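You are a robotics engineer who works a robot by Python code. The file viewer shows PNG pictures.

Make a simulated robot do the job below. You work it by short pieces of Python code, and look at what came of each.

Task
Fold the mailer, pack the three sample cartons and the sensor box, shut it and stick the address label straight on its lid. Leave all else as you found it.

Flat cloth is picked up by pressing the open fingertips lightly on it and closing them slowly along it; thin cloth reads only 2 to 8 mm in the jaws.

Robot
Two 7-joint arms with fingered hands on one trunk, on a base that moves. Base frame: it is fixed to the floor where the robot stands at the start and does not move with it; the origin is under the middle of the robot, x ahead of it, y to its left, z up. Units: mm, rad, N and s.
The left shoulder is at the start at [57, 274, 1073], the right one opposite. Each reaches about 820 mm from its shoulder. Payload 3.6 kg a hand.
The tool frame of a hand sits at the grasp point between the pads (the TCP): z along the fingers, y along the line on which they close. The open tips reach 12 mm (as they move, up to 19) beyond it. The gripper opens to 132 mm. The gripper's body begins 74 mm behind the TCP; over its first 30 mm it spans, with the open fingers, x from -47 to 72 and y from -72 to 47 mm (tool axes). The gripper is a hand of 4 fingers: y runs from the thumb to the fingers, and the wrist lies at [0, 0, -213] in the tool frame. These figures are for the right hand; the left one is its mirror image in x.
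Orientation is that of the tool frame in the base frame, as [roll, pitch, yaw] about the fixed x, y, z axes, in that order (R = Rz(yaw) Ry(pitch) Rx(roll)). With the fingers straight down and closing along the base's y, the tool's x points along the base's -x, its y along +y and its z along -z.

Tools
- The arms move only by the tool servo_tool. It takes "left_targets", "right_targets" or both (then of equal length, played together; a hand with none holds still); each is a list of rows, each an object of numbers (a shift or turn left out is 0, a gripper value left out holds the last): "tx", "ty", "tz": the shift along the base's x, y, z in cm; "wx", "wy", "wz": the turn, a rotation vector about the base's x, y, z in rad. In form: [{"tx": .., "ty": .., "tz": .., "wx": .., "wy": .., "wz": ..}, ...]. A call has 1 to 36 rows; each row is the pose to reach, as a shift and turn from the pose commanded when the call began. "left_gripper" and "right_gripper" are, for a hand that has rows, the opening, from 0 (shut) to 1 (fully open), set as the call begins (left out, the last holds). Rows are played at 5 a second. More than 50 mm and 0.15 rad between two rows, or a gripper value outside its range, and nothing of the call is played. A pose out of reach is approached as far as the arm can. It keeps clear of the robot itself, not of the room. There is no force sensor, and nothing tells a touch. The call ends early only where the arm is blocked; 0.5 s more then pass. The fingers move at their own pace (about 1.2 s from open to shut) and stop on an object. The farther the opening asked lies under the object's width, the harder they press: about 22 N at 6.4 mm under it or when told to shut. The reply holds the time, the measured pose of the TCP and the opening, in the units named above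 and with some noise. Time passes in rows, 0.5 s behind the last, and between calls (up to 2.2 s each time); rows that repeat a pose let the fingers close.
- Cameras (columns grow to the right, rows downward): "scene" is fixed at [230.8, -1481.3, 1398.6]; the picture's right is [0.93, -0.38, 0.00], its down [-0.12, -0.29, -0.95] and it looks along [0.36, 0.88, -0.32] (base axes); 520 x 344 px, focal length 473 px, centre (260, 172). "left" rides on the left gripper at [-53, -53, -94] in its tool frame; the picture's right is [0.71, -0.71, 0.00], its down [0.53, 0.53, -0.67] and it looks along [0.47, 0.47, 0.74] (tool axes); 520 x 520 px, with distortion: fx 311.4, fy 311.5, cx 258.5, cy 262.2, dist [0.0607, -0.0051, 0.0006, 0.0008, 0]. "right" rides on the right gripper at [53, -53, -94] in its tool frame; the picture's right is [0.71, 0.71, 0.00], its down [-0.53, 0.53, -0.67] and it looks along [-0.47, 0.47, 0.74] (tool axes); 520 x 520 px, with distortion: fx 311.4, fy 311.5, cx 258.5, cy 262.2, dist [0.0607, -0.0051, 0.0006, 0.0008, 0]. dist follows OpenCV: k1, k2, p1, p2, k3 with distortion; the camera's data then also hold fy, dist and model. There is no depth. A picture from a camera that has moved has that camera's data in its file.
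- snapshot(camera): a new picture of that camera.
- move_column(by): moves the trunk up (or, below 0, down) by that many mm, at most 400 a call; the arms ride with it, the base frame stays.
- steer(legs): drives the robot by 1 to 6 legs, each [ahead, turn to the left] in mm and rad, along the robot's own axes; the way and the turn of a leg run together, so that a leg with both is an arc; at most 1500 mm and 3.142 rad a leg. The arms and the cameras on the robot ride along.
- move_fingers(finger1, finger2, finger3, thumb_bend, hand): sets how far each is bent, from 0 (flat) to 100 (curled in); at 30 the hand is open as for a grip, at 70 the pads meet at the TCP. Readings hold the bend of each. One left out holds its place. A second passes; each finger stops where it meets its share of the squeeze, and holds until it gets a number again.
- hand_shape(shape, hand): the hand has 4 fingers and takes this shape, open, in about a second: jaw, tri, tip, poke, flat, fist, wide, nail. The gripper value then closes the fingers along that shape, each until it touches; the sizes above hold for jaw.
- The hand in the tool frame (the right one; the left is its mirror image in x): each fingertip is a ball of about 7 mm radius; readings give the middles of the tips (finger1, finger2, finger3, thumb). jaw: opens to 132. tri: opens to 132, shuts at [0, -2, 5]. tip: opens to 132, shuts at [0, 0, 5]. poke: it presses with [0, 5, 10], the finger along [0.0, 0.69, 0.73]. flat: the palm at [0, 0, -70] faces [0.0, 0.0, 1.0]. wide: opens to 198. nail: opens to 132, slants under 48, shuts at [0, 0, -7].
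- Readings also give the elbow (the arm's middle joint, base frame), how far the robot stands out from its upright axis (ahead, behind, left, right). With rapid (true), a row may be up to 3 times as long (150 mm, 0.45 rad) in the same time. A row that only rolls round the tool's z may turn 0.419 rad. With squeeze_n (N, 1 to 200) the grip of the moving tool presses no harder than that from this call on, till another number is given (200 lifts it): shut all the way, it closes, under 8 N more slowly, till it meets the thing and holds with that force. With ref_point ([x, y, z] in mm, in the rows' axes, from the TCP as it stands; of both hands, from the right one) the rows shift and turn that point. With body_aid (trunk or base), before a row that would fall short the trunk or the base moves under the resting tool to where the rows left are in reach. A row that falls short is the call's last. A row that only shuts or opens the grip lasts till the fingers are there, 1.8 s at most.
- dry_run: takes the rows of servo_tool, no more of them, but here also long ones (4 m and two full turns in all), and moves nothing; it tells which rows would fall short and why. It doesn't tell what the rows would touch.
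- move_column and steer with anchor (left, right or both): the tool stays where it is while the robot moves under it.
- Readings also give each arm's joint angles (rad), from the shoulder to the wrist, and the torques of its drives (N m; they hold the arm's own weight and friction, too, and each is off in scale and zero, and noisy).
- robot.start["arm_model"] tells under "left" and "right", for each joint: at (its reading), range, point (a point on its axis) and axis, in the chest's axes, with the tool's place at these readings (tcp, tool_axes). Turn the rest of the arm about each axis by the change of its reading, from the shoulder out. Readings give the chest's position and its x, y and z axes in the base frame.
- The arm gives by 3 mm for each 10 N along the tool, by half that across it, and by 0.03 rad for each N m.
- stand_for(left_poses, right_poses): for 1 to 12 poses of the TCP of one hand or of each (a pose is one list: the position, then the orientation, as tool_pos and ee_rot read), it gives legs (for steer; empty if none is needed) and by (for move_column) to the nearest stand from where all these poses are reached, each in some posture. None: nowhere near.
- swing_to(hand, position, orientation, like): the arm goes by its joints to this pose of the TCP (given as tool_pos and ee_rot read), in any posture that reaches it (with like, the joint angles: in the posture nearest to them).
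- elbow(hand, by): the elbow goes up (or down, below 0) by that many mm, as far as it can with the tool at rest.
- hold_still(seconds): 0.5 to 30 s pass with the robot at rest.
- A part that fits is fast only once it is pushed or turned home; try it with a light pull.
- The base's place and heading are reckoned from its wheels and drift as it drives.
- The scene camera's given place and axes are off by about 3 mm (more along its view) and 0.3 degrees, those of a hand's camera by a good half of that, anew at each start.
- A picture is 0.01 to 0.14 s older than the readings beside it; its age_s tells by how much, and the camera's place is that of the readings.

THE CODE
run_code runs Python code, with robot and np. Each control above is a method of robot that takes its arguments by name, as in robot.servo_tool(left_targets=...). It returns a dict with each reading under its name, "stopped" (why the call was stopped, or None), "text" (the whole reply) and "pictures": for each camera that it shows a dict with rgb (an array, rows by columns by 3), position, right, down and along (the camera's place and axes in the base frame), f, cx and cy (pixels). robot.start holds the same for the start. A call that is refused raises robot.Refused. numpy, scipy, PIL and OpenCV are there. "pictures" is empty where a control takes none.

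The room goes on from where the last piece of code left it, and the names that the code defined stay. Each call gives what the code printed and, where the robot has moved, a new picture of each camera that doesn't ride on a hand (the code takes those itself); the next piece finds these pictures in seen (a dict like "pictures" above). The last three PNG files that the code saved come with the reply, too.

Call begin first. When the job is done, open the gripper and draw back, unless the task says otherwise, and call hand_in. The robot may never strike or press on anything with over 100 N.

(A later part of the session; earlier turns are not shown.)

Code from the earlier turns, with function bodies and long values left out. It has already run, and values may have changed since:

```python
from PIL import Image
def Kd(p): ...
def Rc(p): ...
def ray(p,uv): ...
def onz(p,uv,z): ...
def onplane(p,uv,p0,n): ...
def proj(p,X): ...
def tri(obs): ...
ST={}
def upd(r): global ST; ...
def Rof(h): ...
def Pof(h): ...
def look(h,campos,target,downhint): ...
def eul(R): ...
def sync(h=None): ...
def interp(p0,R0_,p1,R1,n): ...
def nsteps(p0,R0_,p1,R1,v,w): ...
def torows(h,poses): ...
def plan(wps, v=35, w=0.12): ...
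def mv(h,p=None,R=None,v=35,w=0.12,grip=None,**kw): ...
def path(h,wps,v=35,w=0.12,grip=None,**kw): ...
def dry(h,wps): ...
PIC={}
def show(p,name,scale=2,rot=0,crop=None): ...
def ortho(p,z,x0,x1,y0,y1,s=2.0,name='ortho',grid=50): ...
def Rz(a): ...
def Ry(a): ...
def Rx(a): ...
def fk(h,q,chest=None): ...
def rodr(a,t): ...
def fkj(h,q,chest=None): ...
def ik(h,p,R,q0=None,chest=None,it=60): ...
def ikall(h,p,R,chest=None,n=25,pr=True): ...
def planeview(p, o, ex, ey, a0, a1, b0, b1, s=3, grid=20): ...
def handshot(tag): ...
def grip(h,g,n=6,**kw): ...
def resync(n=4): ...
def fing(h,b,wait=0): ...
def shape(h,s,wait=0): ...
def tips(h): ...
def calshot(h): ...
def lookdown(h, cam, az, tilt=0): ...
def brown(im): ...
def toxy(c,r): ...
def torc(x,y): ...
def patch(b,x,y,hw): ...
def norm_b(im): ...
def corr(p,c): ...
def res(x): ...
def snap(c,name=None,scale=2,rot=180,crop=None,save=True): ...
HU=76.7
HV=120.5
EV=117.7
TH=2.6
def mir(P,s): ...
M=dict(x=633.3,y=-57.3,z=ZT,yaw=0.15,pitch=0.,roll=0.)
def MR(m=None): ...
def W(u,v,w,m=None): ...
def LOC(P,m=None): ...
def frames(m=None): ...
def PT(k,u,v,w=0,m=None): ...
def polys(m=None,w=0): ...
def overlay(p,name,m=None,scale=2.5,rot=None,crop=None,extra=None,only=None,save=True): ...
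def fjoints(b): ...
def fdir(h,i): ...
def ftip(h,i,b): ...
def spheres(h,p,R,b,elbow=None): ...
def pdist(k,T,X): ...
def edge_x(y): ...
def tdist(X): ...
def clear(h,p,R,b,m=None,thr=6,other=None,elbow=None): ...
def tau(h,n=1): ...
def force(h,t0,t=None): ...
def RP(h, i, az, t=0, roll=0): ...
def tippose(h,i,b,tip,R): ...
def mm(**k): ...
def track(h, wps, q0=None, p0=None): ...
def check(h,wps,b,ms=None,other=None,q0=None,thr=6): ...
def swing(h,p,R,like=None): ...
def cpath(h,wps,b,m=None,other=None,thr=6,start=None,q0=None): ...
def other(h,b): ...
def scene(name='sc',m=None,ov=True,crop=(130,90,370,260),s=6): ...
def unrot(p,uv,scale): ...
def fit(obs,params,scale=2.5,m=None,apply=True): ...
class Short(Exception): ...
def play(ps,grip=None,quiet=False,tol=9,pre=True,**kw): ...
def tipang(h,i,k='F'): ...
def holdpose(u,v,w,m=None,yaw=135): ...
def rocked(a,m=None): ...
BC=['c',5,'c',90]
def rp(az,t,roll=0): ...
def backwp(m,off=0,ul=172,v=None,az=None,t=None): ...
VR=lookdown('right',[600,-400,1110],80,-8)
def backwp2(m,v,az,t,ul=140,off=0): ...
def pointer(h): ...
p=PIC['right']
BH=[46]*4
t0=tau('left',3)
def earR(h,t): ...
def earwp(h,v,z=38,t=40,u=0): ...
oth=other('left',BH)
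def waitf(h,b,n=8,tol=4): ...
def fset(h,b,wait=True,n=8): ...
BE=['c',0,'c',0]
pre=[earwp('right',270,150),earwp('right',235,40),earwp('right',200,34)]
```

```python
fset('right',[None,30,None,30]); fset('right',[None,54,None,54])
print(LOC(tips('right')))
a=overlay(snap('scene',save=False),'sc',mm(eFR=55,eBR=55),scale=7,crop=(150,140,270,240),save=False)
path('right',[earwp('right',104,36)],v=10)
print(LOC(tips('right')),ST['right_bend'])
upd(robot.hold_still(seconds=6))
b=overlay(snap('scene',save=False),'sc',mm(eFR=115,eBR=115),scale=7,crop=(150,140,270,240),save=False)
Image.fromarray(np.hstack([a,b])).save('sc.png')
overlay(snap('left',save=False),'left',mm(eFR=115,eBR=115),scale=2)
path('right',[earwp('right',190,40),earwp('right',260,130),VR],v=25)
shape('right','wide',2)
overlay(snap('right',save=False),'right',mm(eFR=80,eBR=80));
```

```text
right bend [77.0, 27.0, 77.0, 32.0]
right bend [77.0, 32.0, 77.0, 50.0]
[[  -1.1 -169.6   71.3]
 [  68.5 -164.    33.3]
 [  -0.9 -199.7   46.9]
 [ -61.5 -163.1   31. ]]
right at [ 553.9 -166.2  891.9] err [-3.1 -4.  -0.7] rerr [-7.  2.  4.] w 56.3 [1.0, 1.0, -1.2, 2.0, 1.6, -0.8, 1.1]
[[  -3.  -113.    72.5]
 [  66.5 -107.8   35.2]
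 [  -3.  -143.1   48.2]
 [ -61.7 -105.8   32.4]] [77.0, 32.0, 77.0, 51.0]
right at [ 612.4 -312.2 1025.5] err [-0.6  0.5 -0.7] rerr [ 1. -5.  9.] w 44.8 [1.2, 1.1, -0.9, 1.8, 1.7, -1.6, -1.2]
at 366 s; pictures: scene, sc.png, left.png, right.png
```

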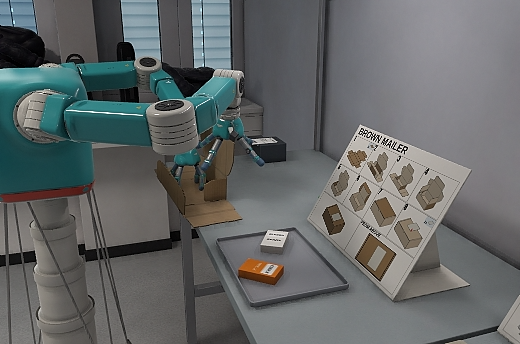

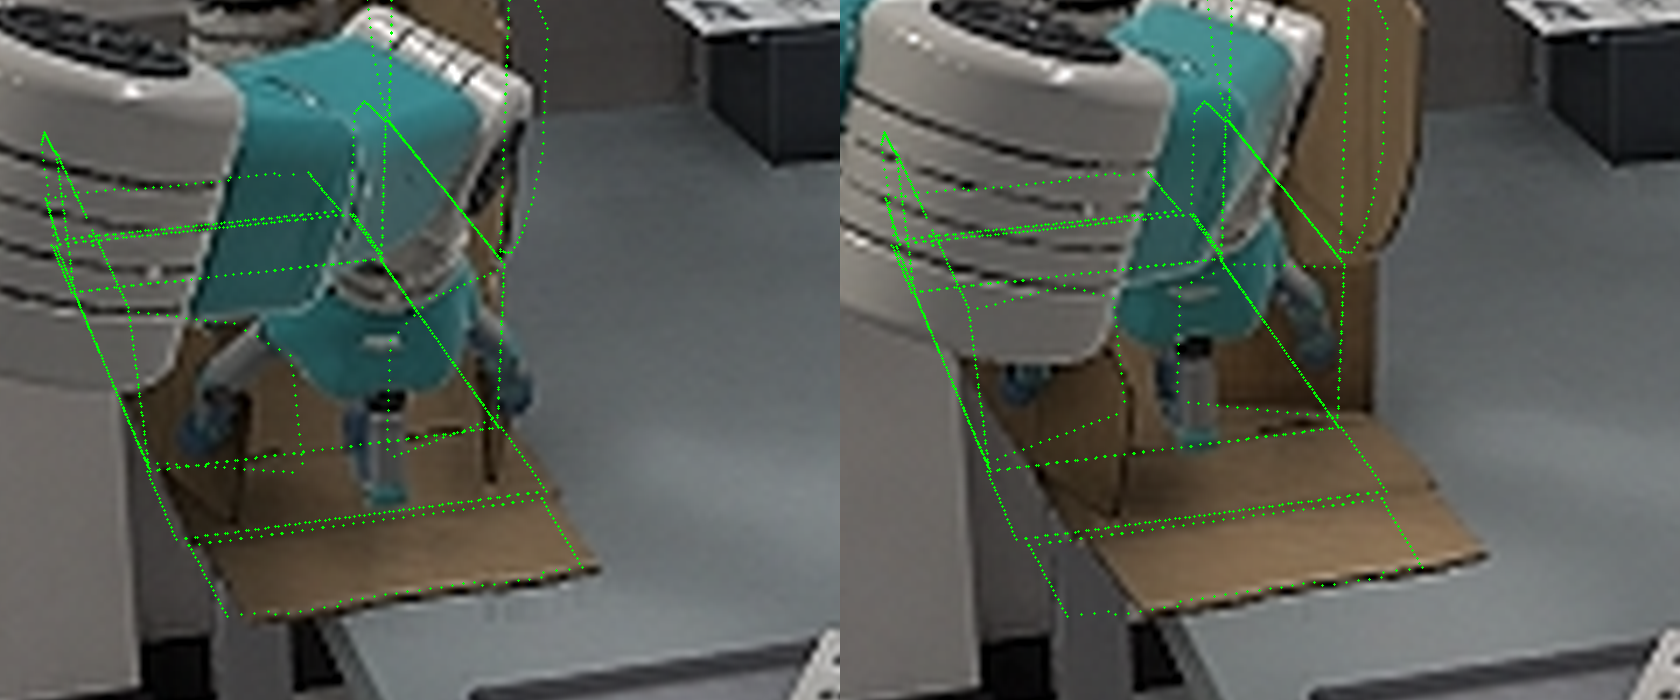

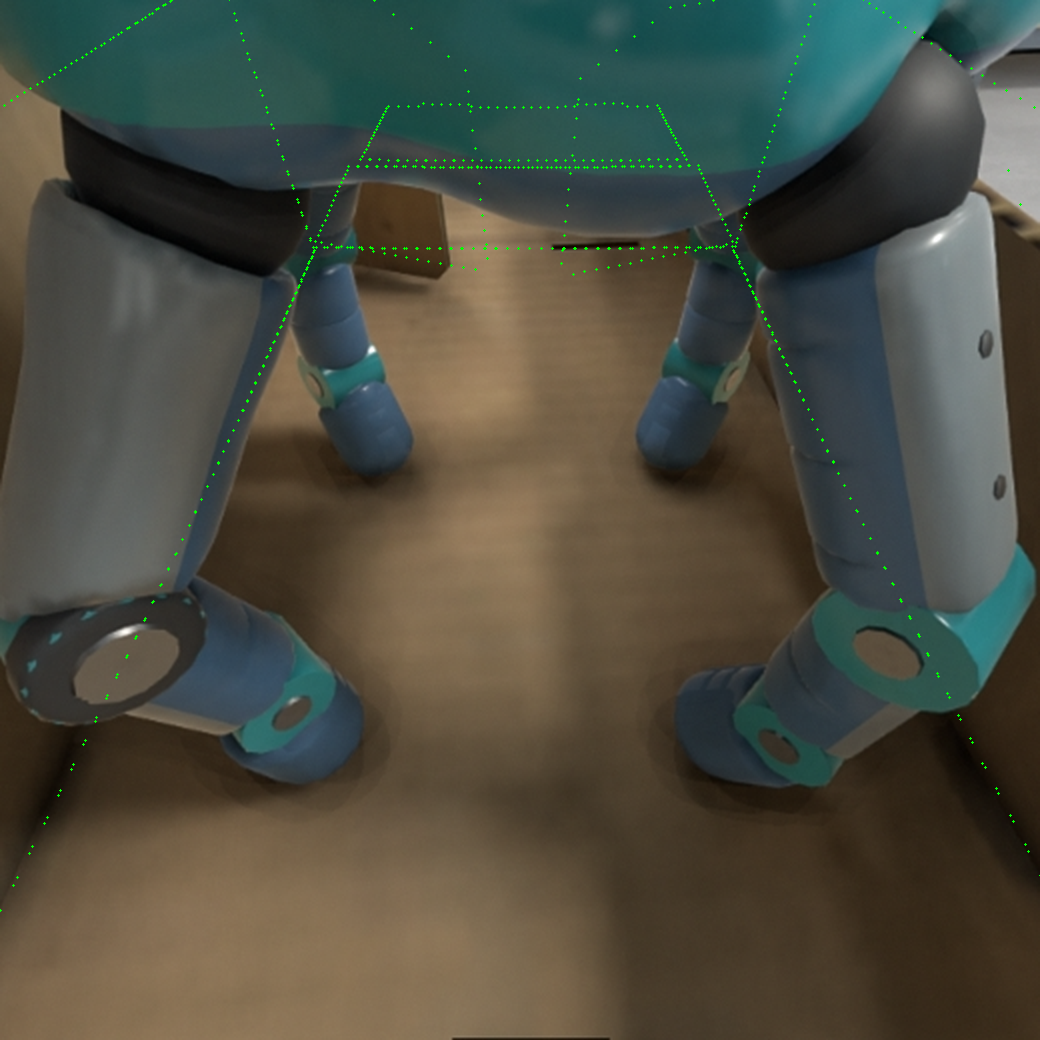

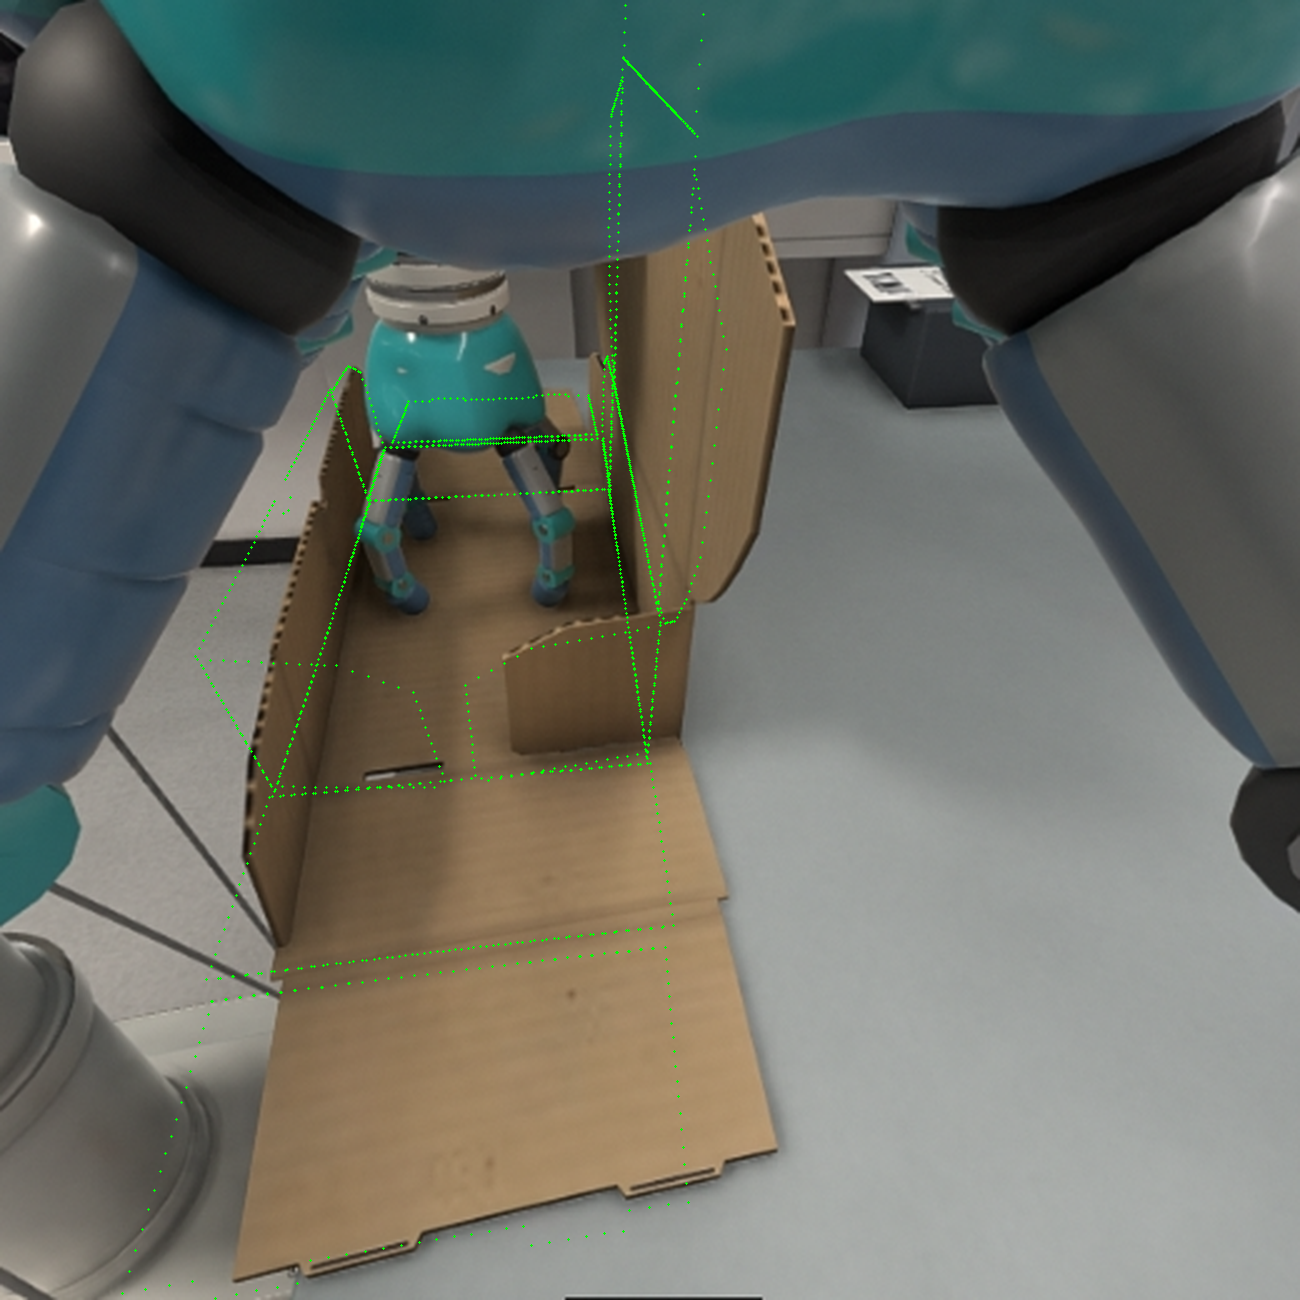

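```python
p=PIC['right']; M.update(eBR=85,eFR=5)
fit([(p,'iR',-71,-275.8,(235,1277)),(p,'iR',71,-275.8,(778,1147)),(p,'oR',77.8,-196.3,(727,896)),(p,'oR',-77.8,-196.3,(272,977)),(p,'oL',77.8,196.3,(590,428)),(p,'eBR',134,-190,(505,657)),(p,'eBR',80.5,-185,(519,752)),(p,'B',151.7,-117.7,(694,601)),(p,'eFR',-133,-190,(249,856)),(p,'eFR',-84,-190,(284,942)),(p,'F',-150.7,-117.7,(275,655)),(p,'F',-150.7,-10,(318,502)),(p,'dR',219,-175.8,(755,535)),(p,'dR',272,-175.8,(786,324))],['x','y','yaw','F','B','lid','eBR','eFR'])
overlay(p,'right'); print(LOC(tips('left')))
```

```text
{'x': 569.5, 'y': -52.3, 'yaw': 1.0, 'F': 94.6, 'B': 85.9, 'lid': 1.6, 'eBR': 86.7, 'eFR': 1.1} res [-0.2 -0.3  0.7  0.   0.4  1.1  0.3  0.8  0.1 -1.6 -0.4  0.3 -2.   0.1  0.8 -1.1 -0.2 -0.1  0.  -1.3 -0.2  0.6  0.6  0.3 -0.1  1.2  0.  -2. ]
[[-34.4  68.4   5.4]
 [-36.6   0.5   7. ]
 [ 29.5  -5.4   7.4]
 [ 33.6  61.    5.6]]
at 366 s; pictures: right.png
```

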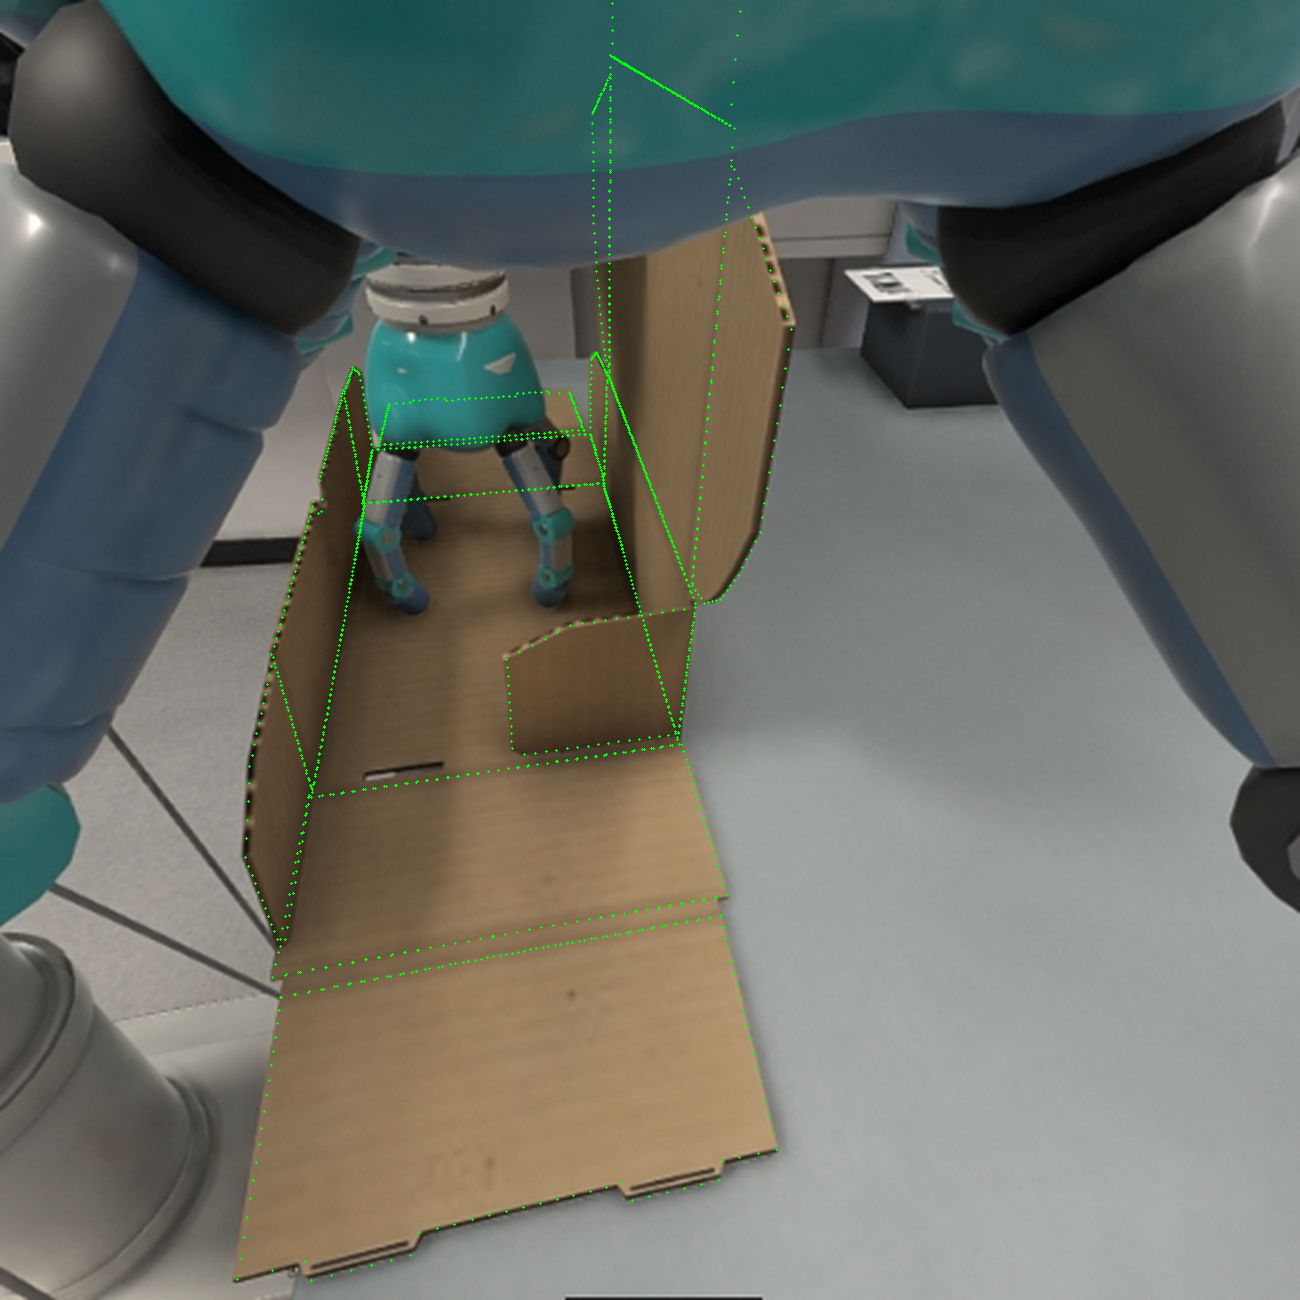

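```python
def earpush(h,k,e,az,t=8,rho=58,z=22,off=0):
    s=1 if k[2]=='L' else -1; su=-1 if k[1]=='F' else 1
    m=mm(**{k:e}); m[k[1]]=90
    return tippose(h,1,5,PT(k,su*(HU+z),s*(EV+rho),-TH-7.3-off,m),RP(h,1,az+M['yaw'],t))
oth=other('left',BH)
es=[0,0,20,40,60,80,100,116]
wps=[earpush('right','eFR',0,78,off=10)]+[earpush('right','eFR',e,np.interp(e,[0,116],[78,95])) for e in es[1:]]
pre=[(VR[0]+[-40,-60,0],rp(85,8)),(wps[0][0]+[0,-45,50],wps[0][1])]
check('right',pre+wps,BC,[M,M]+[mm(eFR=e,F=90) for e in es],oth,thr=8)
cpath('right',pre+wps[:1],BC,None,oth)
dry('right',pre+wps);
```

```text
0 [ 573.  -372.7 1026.2] e0 [1.3, 1.4, -1.1, 1.9, 1.8, -1.5, -0.6] []
1 [ 459.3 -366.6  900.5] e0 [1.0, 1.5, -1.2, 2.4, 1.4, -1.2, -0.3] []
2 [ 459.3 -321.6  850.5] e0 [0.9, 1.3, -1.3, 2.3, 1.2, -1.2, -0.1] []
3 [ 469.3 -321.4  850.5] e0 [0.9, 1.3, -1.3, 2.3, 1.2, -1.2, -0.1] ['eFR/f1.2 -0']
4 [ 494.4 -321.3  850.5] e0 [1.0, 1.2, -1.3, 2.2, 1.3, -1.2, -0.2] ['eFR/f1.3 -0']
5 [ 517.9 -314.   850.5] e0 [1.0, 1.2, -1.3, 2.1, 1.3, -1.2, -0.3] ['eFR/f1.3 -0']
6 [ 537.7 -300.6  850.5] e0 [1.0, 1.1, -1.3, 2.0, 1.4, -1.2, -0.4] ['eFR/f1.3 0']
7 [ 551.9 -282.6  850.5] e0 [1.1, 1.0, -1.3, 2.0, 1.4, -1.2, -0.5] ['eFR/f1.3 -0']
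8 [ 559.3 -262.2  850.5] e0 [1.1, 1.0, -1.3, 1.9, 1.4, -1.2, -0.5] ['eFR/f1.3 -0']
9 [ 560.2 -245.8  850.5] e0 [1.1, 0.9, -1.3, 1.9, 1.4, -1.3, -0.5] ['eFR/f1.3 0']
clear: {} ik err [0, 0, 0]
every row is in reach
right fingertips at the last pose, as now bent (base frame): [[457.0, -261.0, 867.0], [548.0, -149.0, 880.0], [662.0, -238.0, 867.0], [571.0, -353.0, 853.0]]
at 366 s; pictures: scene
```

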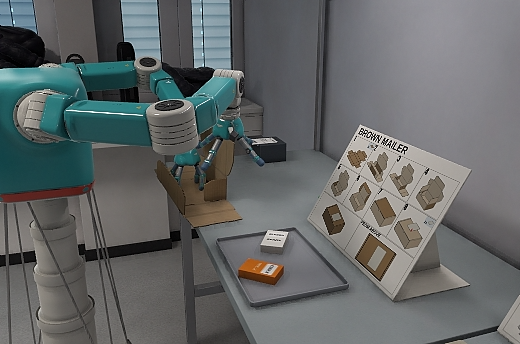

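```python
path('right',pre[:1]); pointer('right')
path('right',pre[1:]+wps[:1],v=30)
path('right',wps[1:5],v=10); print(LOC(tips('right')[1]),ST['right_bend'])
a=overlay(snap('scene',save=False),'sc',mm(eFR=60),scale=7,crop=(150,140,270,240),save=False)
path('right',wps[5:],v=10); print(LOC(tips('right')[1]),ST['right_bend'])
upd(robot.hold_still(seconds=7))
b=overlay(snap('scene',save=False),'sc',mm(eFR=115),scale=7,crop=(150,140,270,240),save=False)
Image.fromarray(np.hstack([a,b])).save('sc.png')
path('right',[wps[-2],wps[-3],(wps[-3][0]+[0,-50,30],None),VR],v=25)
shape('right','wide',2)
overlay(snap('right',save=False),'right',mm(eFR=80));
```

```text
right at [ 570.3 -374.6 1025.3] err [-2.7 -1.9 -0.9] rerr [ 1. -1.  5.] w 196.1 [1.1, 1.3, -0.9, 1.9, 1.7, -1.6, -0.6]
[77.0, 23.0, 77.0, 91.0] [[19.7, 0.1, -26.9], [-0.2, 79.8, -1.6], [-19.1, -0.3, -27.5], [0.1, 18.0, -18.3]]
right at [ 457.1 -321.7  850.2] err [-2.2 -0.1 -0.3] rerr [-5. -4.  2.] w 12.7 [0.8, 1.3, -1.1, 2.3, 1.2, -1.3, -0.1]
right at [ 535.  -301.1  851.2] err [-2.7 -0.5  0.7] rerr [ 3. -4.  8.] w 12.7 [0.9, 1.1, -1.1, 2.0, 1.3, -1.3, -0.4]
[ -34.4 -151.8   23.8] [77.0, 0.0, 77.0, 91.0]
right at [ 558.5 -248.1  851. ] err [-1.7 -2.3  0.5] rerr [ 2. -3.  0.] w 12.7 [1.0, 0.9, -1.2, 1.9, 1.3, -1.4, -0.5]
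[-23.  -99.5  23.5] [77.0, 0.0, 77.0, 91.0]
right at [ 611.2 -313.9 1026.9] err [-1.8 -1.2  0.7] rerr [ 2. -3.  5.] w 12.7 [1.3, 1.1, -1.0, 1.8, 1.7, -1.6, -1.2]
at 394 s; pictures: scene, sc.png, right.png
```

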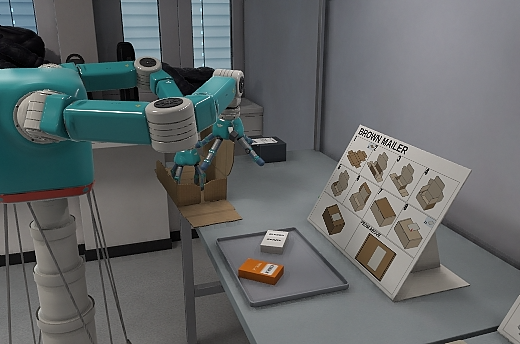

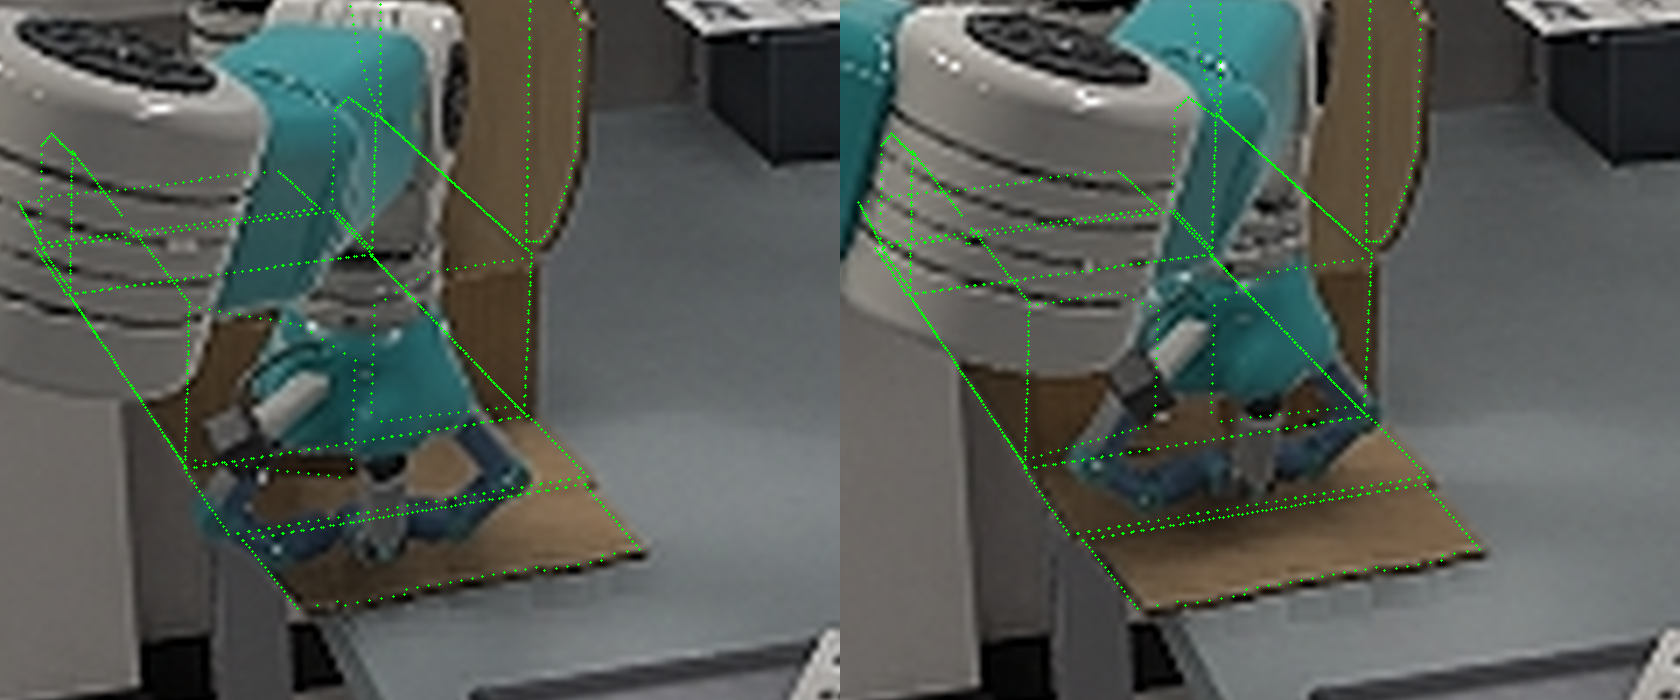

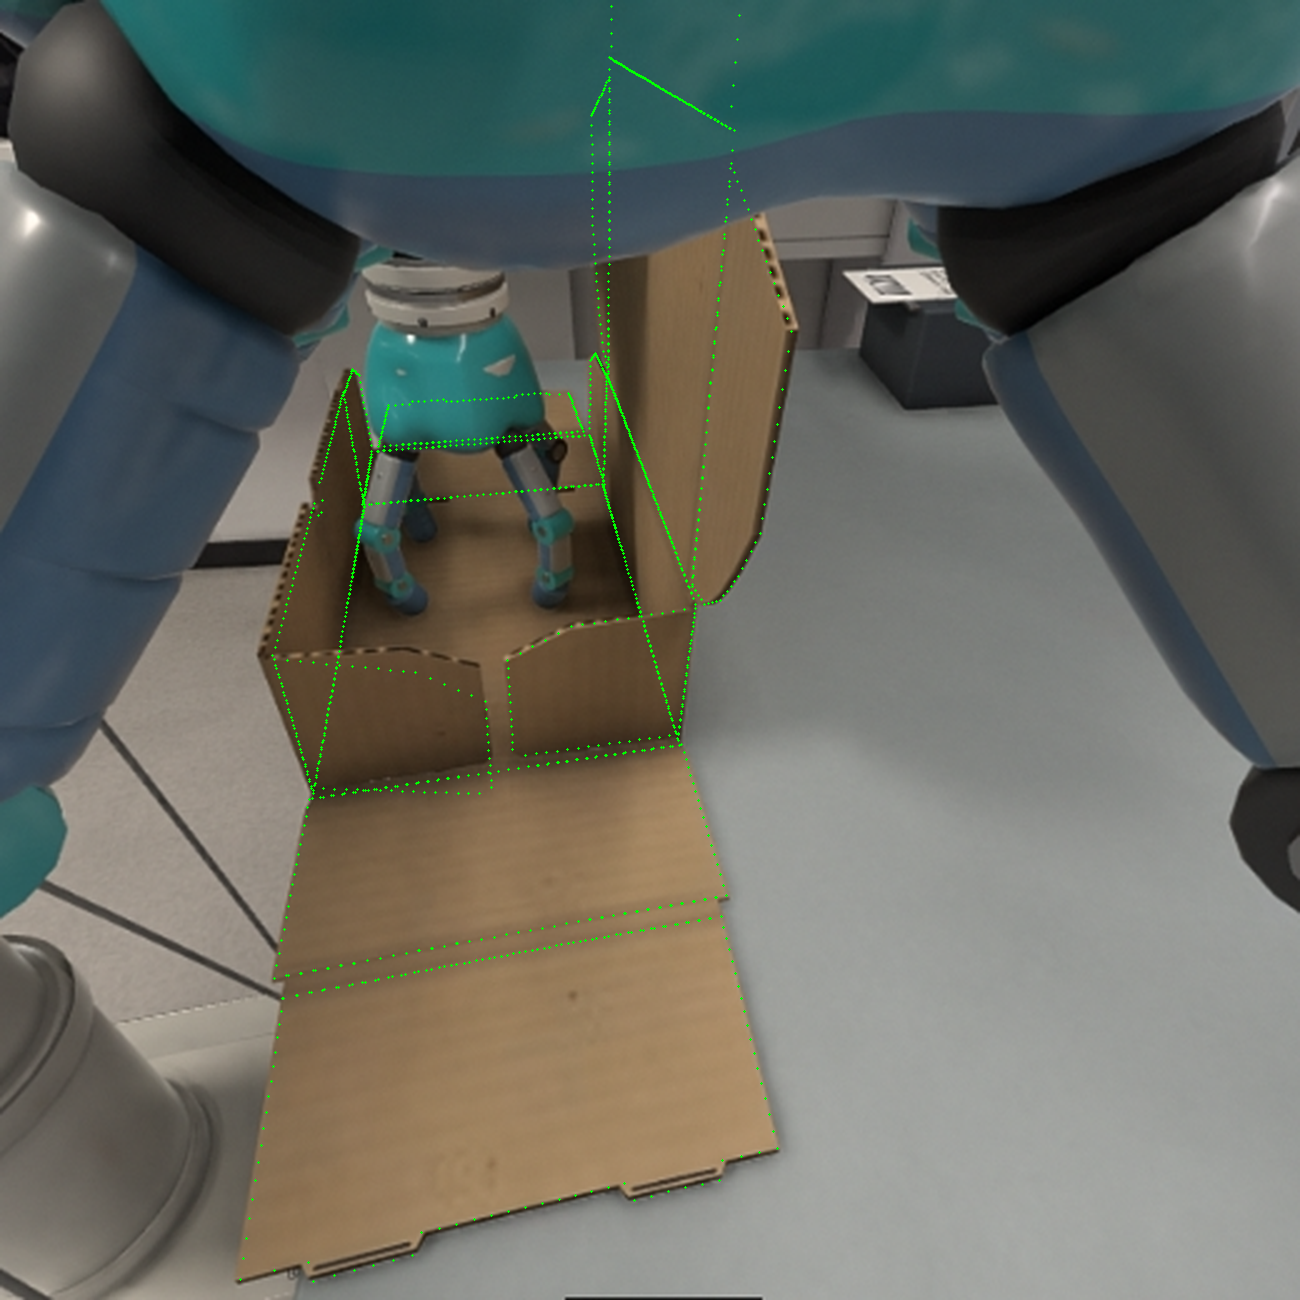

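```python
p=PIC['right']
fit([(p,'eFR',-133,-190,(480,664)),(p,'eFR',-146,-166,(405,650)),(p,'F',-150.7,-117.7,(265,654)),(p,'F',-150.7,-10,(309,505))],['F','eFR'])
nud=[tippose('right',1,5,W(-55,-120,110),rp(90,8)),tippose('right',1,5,W(-55,-85,62),rp(90,8)),tippose('right',1,5,W(-85,-85,62),rp(90,8)),tippose('right',1,5,W(-60,-85,64),rp(90,8)),tippose('right',1,5,W(-60,-130,110),rp(90,8))]
check('right',nud,BC,[M,M,mm(F=74),mm(F=87),mm(F=87)],oth,thr=8)
def sidewp(h,a,az,t,u=-62,rho=60,off=0):
    s=1 if h=='left' else -1; k='oL' if s>0 else 'oR'
    return tippose(h,1,5,PT(k,u,s*(HV+rho),-TH-7.3-off,mm(**{k:a})),RP(h,1,-s*az+M['yaw'],t))
angs=[0,0,15,30,45,60,75,91]
wps=[sidewp('right',0,50,40,off=10)]+[sidewp('right',a,np.interp(a,[0,30,91],[50,55,75]),np.interp(a,[0,30,91],[40,33,15]),u=np.interp(a,[0,20,60],[-62,-62,-40])) for a in angs[1:]]
d=Rz(50+M['yaw'])@np.array([1.,0,0])
pre=[(wps[0][0]-d*70+[0,-20,110],rp(60,25)),(wps[0][0]-d*60,wps[0][1])]
check('right',pre+wps,BC,[M,M]+[mm(oR=a) for a in angs],oth,thr=8)
cpath('right',nud[-1:]+pre+wps[:1],BC,None,oth)
dry('right',nud+pre+wps);
```

```text
{'F': 91.7, 'eFR': 91.9} res [ 0.8 -0.7 -1.1  1.   0.1 -0.7  0.4  0.8]
0 [ 518.2 -266.9  939.8] e0 [1.2, 1.1, -1.2, 2.2, 1.5, -1.4, -0.3] []
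1 [ 517.6 -231.9  891.8] e0 [1.2, 1.0, -1.3, 2.1, 1.4, -1.3, -0.2] ['eFR/f1.1 7']
2 [ 487.6 -232.4  891.8] e0 [1.2, 1.0, -1.3, 2.2, 1.4, -1.3, -0.1] ['F/f1.3 1', 'eFR/f1.1 6']
3 [ 512.6 -232.   893.8] e0 [1.2, 1.0, -1.3, 2.1, 1.4, -1.3, -0.2] ['eFR/f1.1 8']
4 [ 513.3 -277.   939.8] e0 [1.2, 1.2, -1.2, 2.2, 1.5, -1.3, -0.3] []
0 [ 424.1 -360.5  873.7] e0 [0.2, 1.6, -0.7, 2.5, 1.2, -0.8, -0.0] []
1 [ 430.4 -332.7  763.7] e0 [-0.1, 1.3, -0.8, 2.2, 0.7, -0.5, 0.1] []
2 [ 468.2 -286.1  763.7] e0 [0.1, 1.1, -0.8, 2.2, 0.7, -0.7, 0.1] ['oR/f1.1 5', 'sR/f1.1 5', 'iR/f1.1 6', 'table/f1.3 7']
3 [ 468.2 -286.1  773.7] e0 [0.1, 1.1, -0.8, 2.2, 0.7, -0.7, 0.1] ['oR/f1.1 -4', 'sR/f1.1 -4', 'iR/f1.1 -1', 'table/f1.3 7']
4 [ 468.1 -291.4  793.8] e0 [0.2, 1.2, -0.8, 2.3, 0.8, -0.8, 0.1] ['oR/f1.1 -2', 'sR/f1.1 -1', 'iR/f1.1 -0', 'table/f2.0 8']
5 [ 473.9 -292.3  813.6] e0 [0.3, 1.2, -0.8, 2.3, 0.9, -0.9, 0.1] ['oR/f1.2 -0', 'sR/f1.1 1', 'iR/f1.1 3', 'table/f2.0 -1']
6 [ 485.4 -291.7  833.4] e0 [0.4, 1.2, -0.8, 2.3, 1.0, -1.0, 0.0] ['oR/f1.3 -0', 'sR/f1.2 4', 'iR/f1.1 7', 'table/f2.1 -1']
7 [ 497.9 -287.2  851. ] e0 [0.5, 1.2, -0.8, 2.3, 1.1, -1.1, -0.1] ['oR/f1.3 -0', 'sR/f1.2 6']
8 [ 503.2 -279.5  865.7] e0 [0.7, 1.1, -0.9, 2.2, 1.2, -1.2, -0.1] ['oR/f1.3 0', 'sR/f1.2 8']
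9 [ 509.8 -268.5  877.4] e0 [0.8, 1.1, -0.9, 2.2, 1.3, -1.4, -0.1] ['eFR/f1.3 3', 'oR/f1.3 0']
clear: {(3, 'oR/f1.1'): 5.0, (3, 'sR/f1.1'): 5.0} ik err [0, 0, 0, 0]
every row is in reach
right fingertips at the last pose, as now bent (base frame): [[407.0, -249.0, 894.0], [532.0, -177.0, 919.0], [609.0, -299.0, 894.0], [484.0, -373.0, 868.0]]
at 394 s; pictures: scene
```

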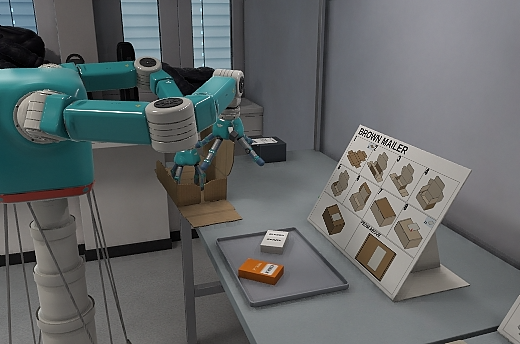

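```python
def sidepath(h,angs=(0,15,30,45,60,75,91)):
    w=[sidewp(h,0,45,38,off=10)]+[sidewp(h,a,np.interp(a,[0,30,91],[45,47,72]),np.interp(a,[0,30,50,91],[38,28,18,12]),u=np.interp(a,[0,35,75],[-62,-62,-35])) for a in angs]
    s=1 if h=='left' else -1
    d=Rz(-s*45+M['yaw'])@np.array([1.,0,0])
    return [(w[0][0]-d*55+[10,s*25,115],RP(h,1,-s*60,25)),(w[0][0]-d*55,w[0][1])],w
pre,wps=sidepath('right')
check('right',pre+wps,BC,[M,M]+[mm(oR=a) for a in angs],oth,thr=8)
b=cpath('right',nud[-1:]+pre+wps[:1],BC,None,oth)
t=dry('right',nud+pre+wps)['text']
if 'every row' in t and all(v>2 for v in b.values()):
    path('right',[(VR[0]+[-40,-40,0],rp(85,8))]); pointer('right')
    path('right',nud[:1]); path('right',nud[1:],v=12); M['F']=87
    path('right',pre,v=30); path('right',wps[:1],v=15)
    path('right',wps[1:5],v=10); print(tipang('right',1,'oR'))
    scene(m=mm(oR=45),crop=(140,120,300,240),s=7)
```

```text
0 [ 433.9 -348.5  881.1] e0 [0.2, 1.5, -0.6, 2.5, 1.2, -0.9, -0.0] []
1 [ 423.9 -323.5  766.1] e0 [-0.2, 1.2, -0.7, 2.3, 0.6, -0.7, 0.2] []
2 [ 462.2 -283.9  766.1] e0 [-0.0, 1.0, -0.7, 2.2, 0.6, -0.8, 0.2] ['oR/f1.1 4', 'sR/f1.1 5', 'iR/f1.1 6', 'table/f1.3 7']
3 [ 462.2 -283.9  776.1] e0 [0.0, 1.0, -0.7, 2.3, 0.6, -0.8, 0.2] ['oR/f1.1 -6', 'sR/f1.1 -3', 'iR/f1.1 0', 'table/f1.3 7']
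4 [ 459.3 -289.   798.3] e0 [0.1, 1.1, -0.7, 2.3, 0.7, -1.0, 0.2] ['oR/f1.1 -3', 'sR/f1.1 -2', 'iR/f1.1 0']
5 [ 456.8 -289.7  820.4] e0 [0.2, 1.1, -0.7, 2.4, 0.7, -1.1, 0.3] ['oR/f1.2 -1', 'sR/f1.1 -0', 'iR/f1.1 1']
6 [ 466.4 -292.3  845.1] e0 [0.4, 1.1, -0.7, 2.4, 1.0, -1.3, 0.2] ['oR/f1.2 -0', 'sR/f1.1 1', 'iR/f1.1 3']
7 [ 482.8 -288.5  862.5] e0 [0.5, 1.1, -0.7, 2.3, 1.1, -1.4, 0.1] ['oR/f1.3 -0', 'sR/f1.2 4', 'iR/f1.1 8']
8 [ 500.7 -280.2  874. ] e0 [0.6, 1.0, -0.8, 2.2, 1.2, -1.5, 0.0] ['oR/f1.3 0', 'sR/f1.2 7']
9 [ 509.8 -268.8  882.2] e0 [0.7, 1.0, -0.8, 2.2, 1.2, -1.5, -0.1] ['eFR/f1.3 3', 'oR/f1.3 -0']
clear: {(3, 'oR/f1.1'): 4.0, (3, 'sR/f1.1'): 5.0} ik err [0, 0, 0, 0]
every row is in reach
right fingertips at the last pose, as now bent (base frame): [[408.0, -243.0, 899.0], [537.0, -177.0, 919.0], [608.0, -303.0, 899.0], [478.0, -372.0, 879.0]]
right at [ 572.6 -353.2 1026.5] err [-0.4 -0.5  0.3] rerr [3. 2. 1.] w 195.8 [1.2, 1.3, -1.0, 2.0, 1.7, -1.6, -0.6]
[77.0, 23.0, 77.0, 91.0] [[19.1, 1.0, -26.9], [0.1, 80.5, -1.7], [-19.5, 0.0, -27.6], [0.2, 17.3, -17.5]]
right at [ 514.8 -266.4  940.6] err [-3.4  0.5  0.8] rerr [-6. -2.  2.] w 11.9 [1.1, 1.1, -1.1, 2.2, 1.5, -1.4, -0.3]
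right at [ 511.  -278.9  939.1] err [-2.3 -1.9 -0.7] rerr [-4. -2.  4.] w 11.9 [1.1, 1.1, -1.1, 2.2, 1.5, -1.4, -0.3]
right at [ 422.4 -324.9  766.1] err [-1.5 -1.4 -0. ] rerr [ 0. -3.  4.] w 11.9 [0.0, 1.3, -1.0, 2.3, 0.3, -0.6, 0.5]
right at [ 460.6 -286.2  765.4] err [-1.6 -2.3 -0.7] rerr [-5. -5.  6.] w 11.9 [0.2, 1.1, -1.0, 2.3, 0.4, -0.7, 0.5]
right at [ 467.7 -294.3  843.8] err [ 1.3 -2.  -1.3] rerr [-9. -1.  2.] w 11.9 [0.6, 1.2, -1.0, 2.4, 0.9, -1.1, 0.4]
(np.float64(42.0), np.float64(60.7))
at 415 s; pictures: scene, sc.png
```

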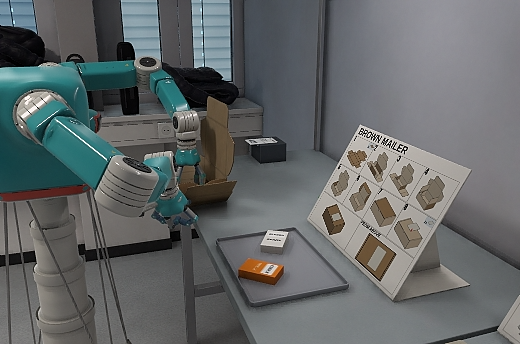

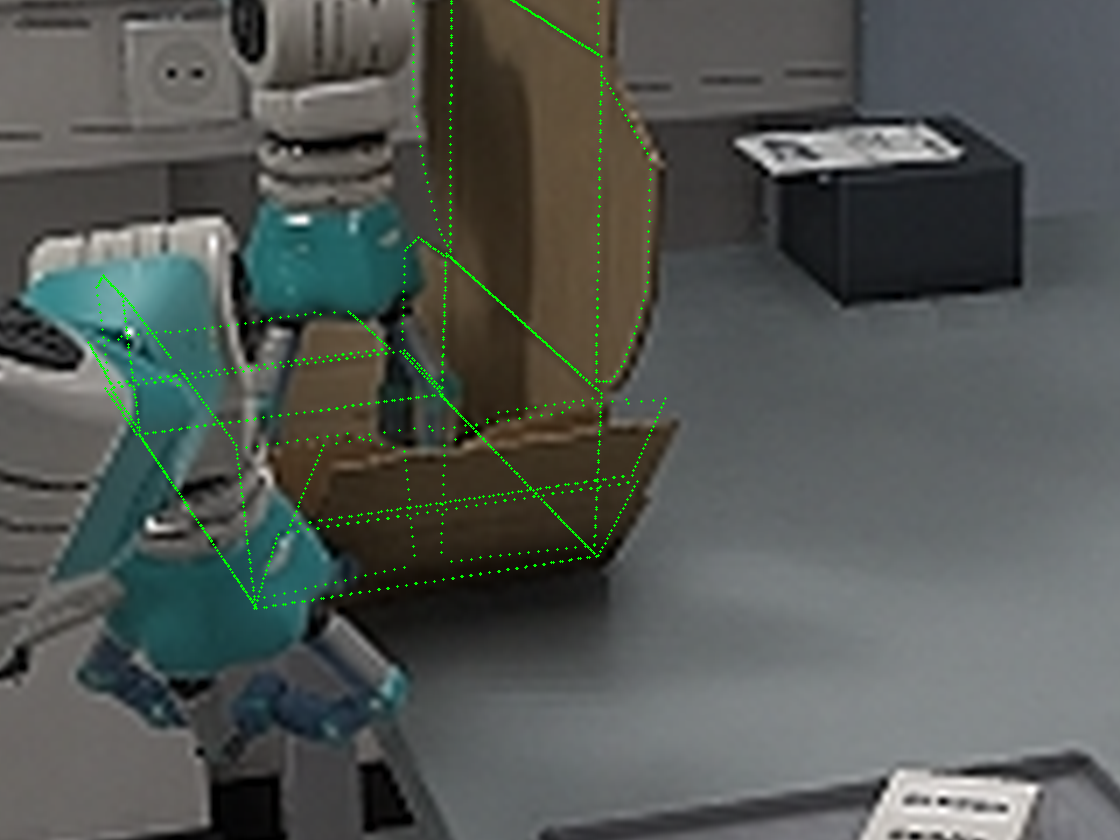

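```python
path('right',wps[5:],v=10); print(tipang('right',1,'oR'),ST['right_bend'])
upd(robot.hold_still(seconds=20)); print(tipang('right',1,'oR'))
scene(m=mm(oR=90),crop=(140,120,300,240),s=7)
path('right',[wps[-2],wps[-3],(wps[-3][0]+[20,-50,20],None),(VR[0]+[-30,-50,0],rp(85,8)),VR],v=25)
shape('right','wide',2)
overlay(snap('right',save=False),'right',mm(oR=68));
```

```text
right at [ 508.8 -272.2  881.6] err [-1.  -3.4 -0.6] rerr [ 0. -3.  5.] w 11.9 [0.9, 1.1, -1.1, 2.2, 1.3, -1.3, -0.0]
(np.float64(87.4), np.float64(60.4)) [77.0, 4.0, 77.0, 91.0]
(np.float64(89.0), np.float64(60.7))
right at [ 611.9 -314.3 1026.6] err [-1.1 -1.6  0.4] rerr [-2. -7.  9.] w 11.9 [1.2, 1.1, -0.9, 1.8, 1.7, -1.6, -1.2]
at 444 s; pictures: scene, sc.png, right.png
```

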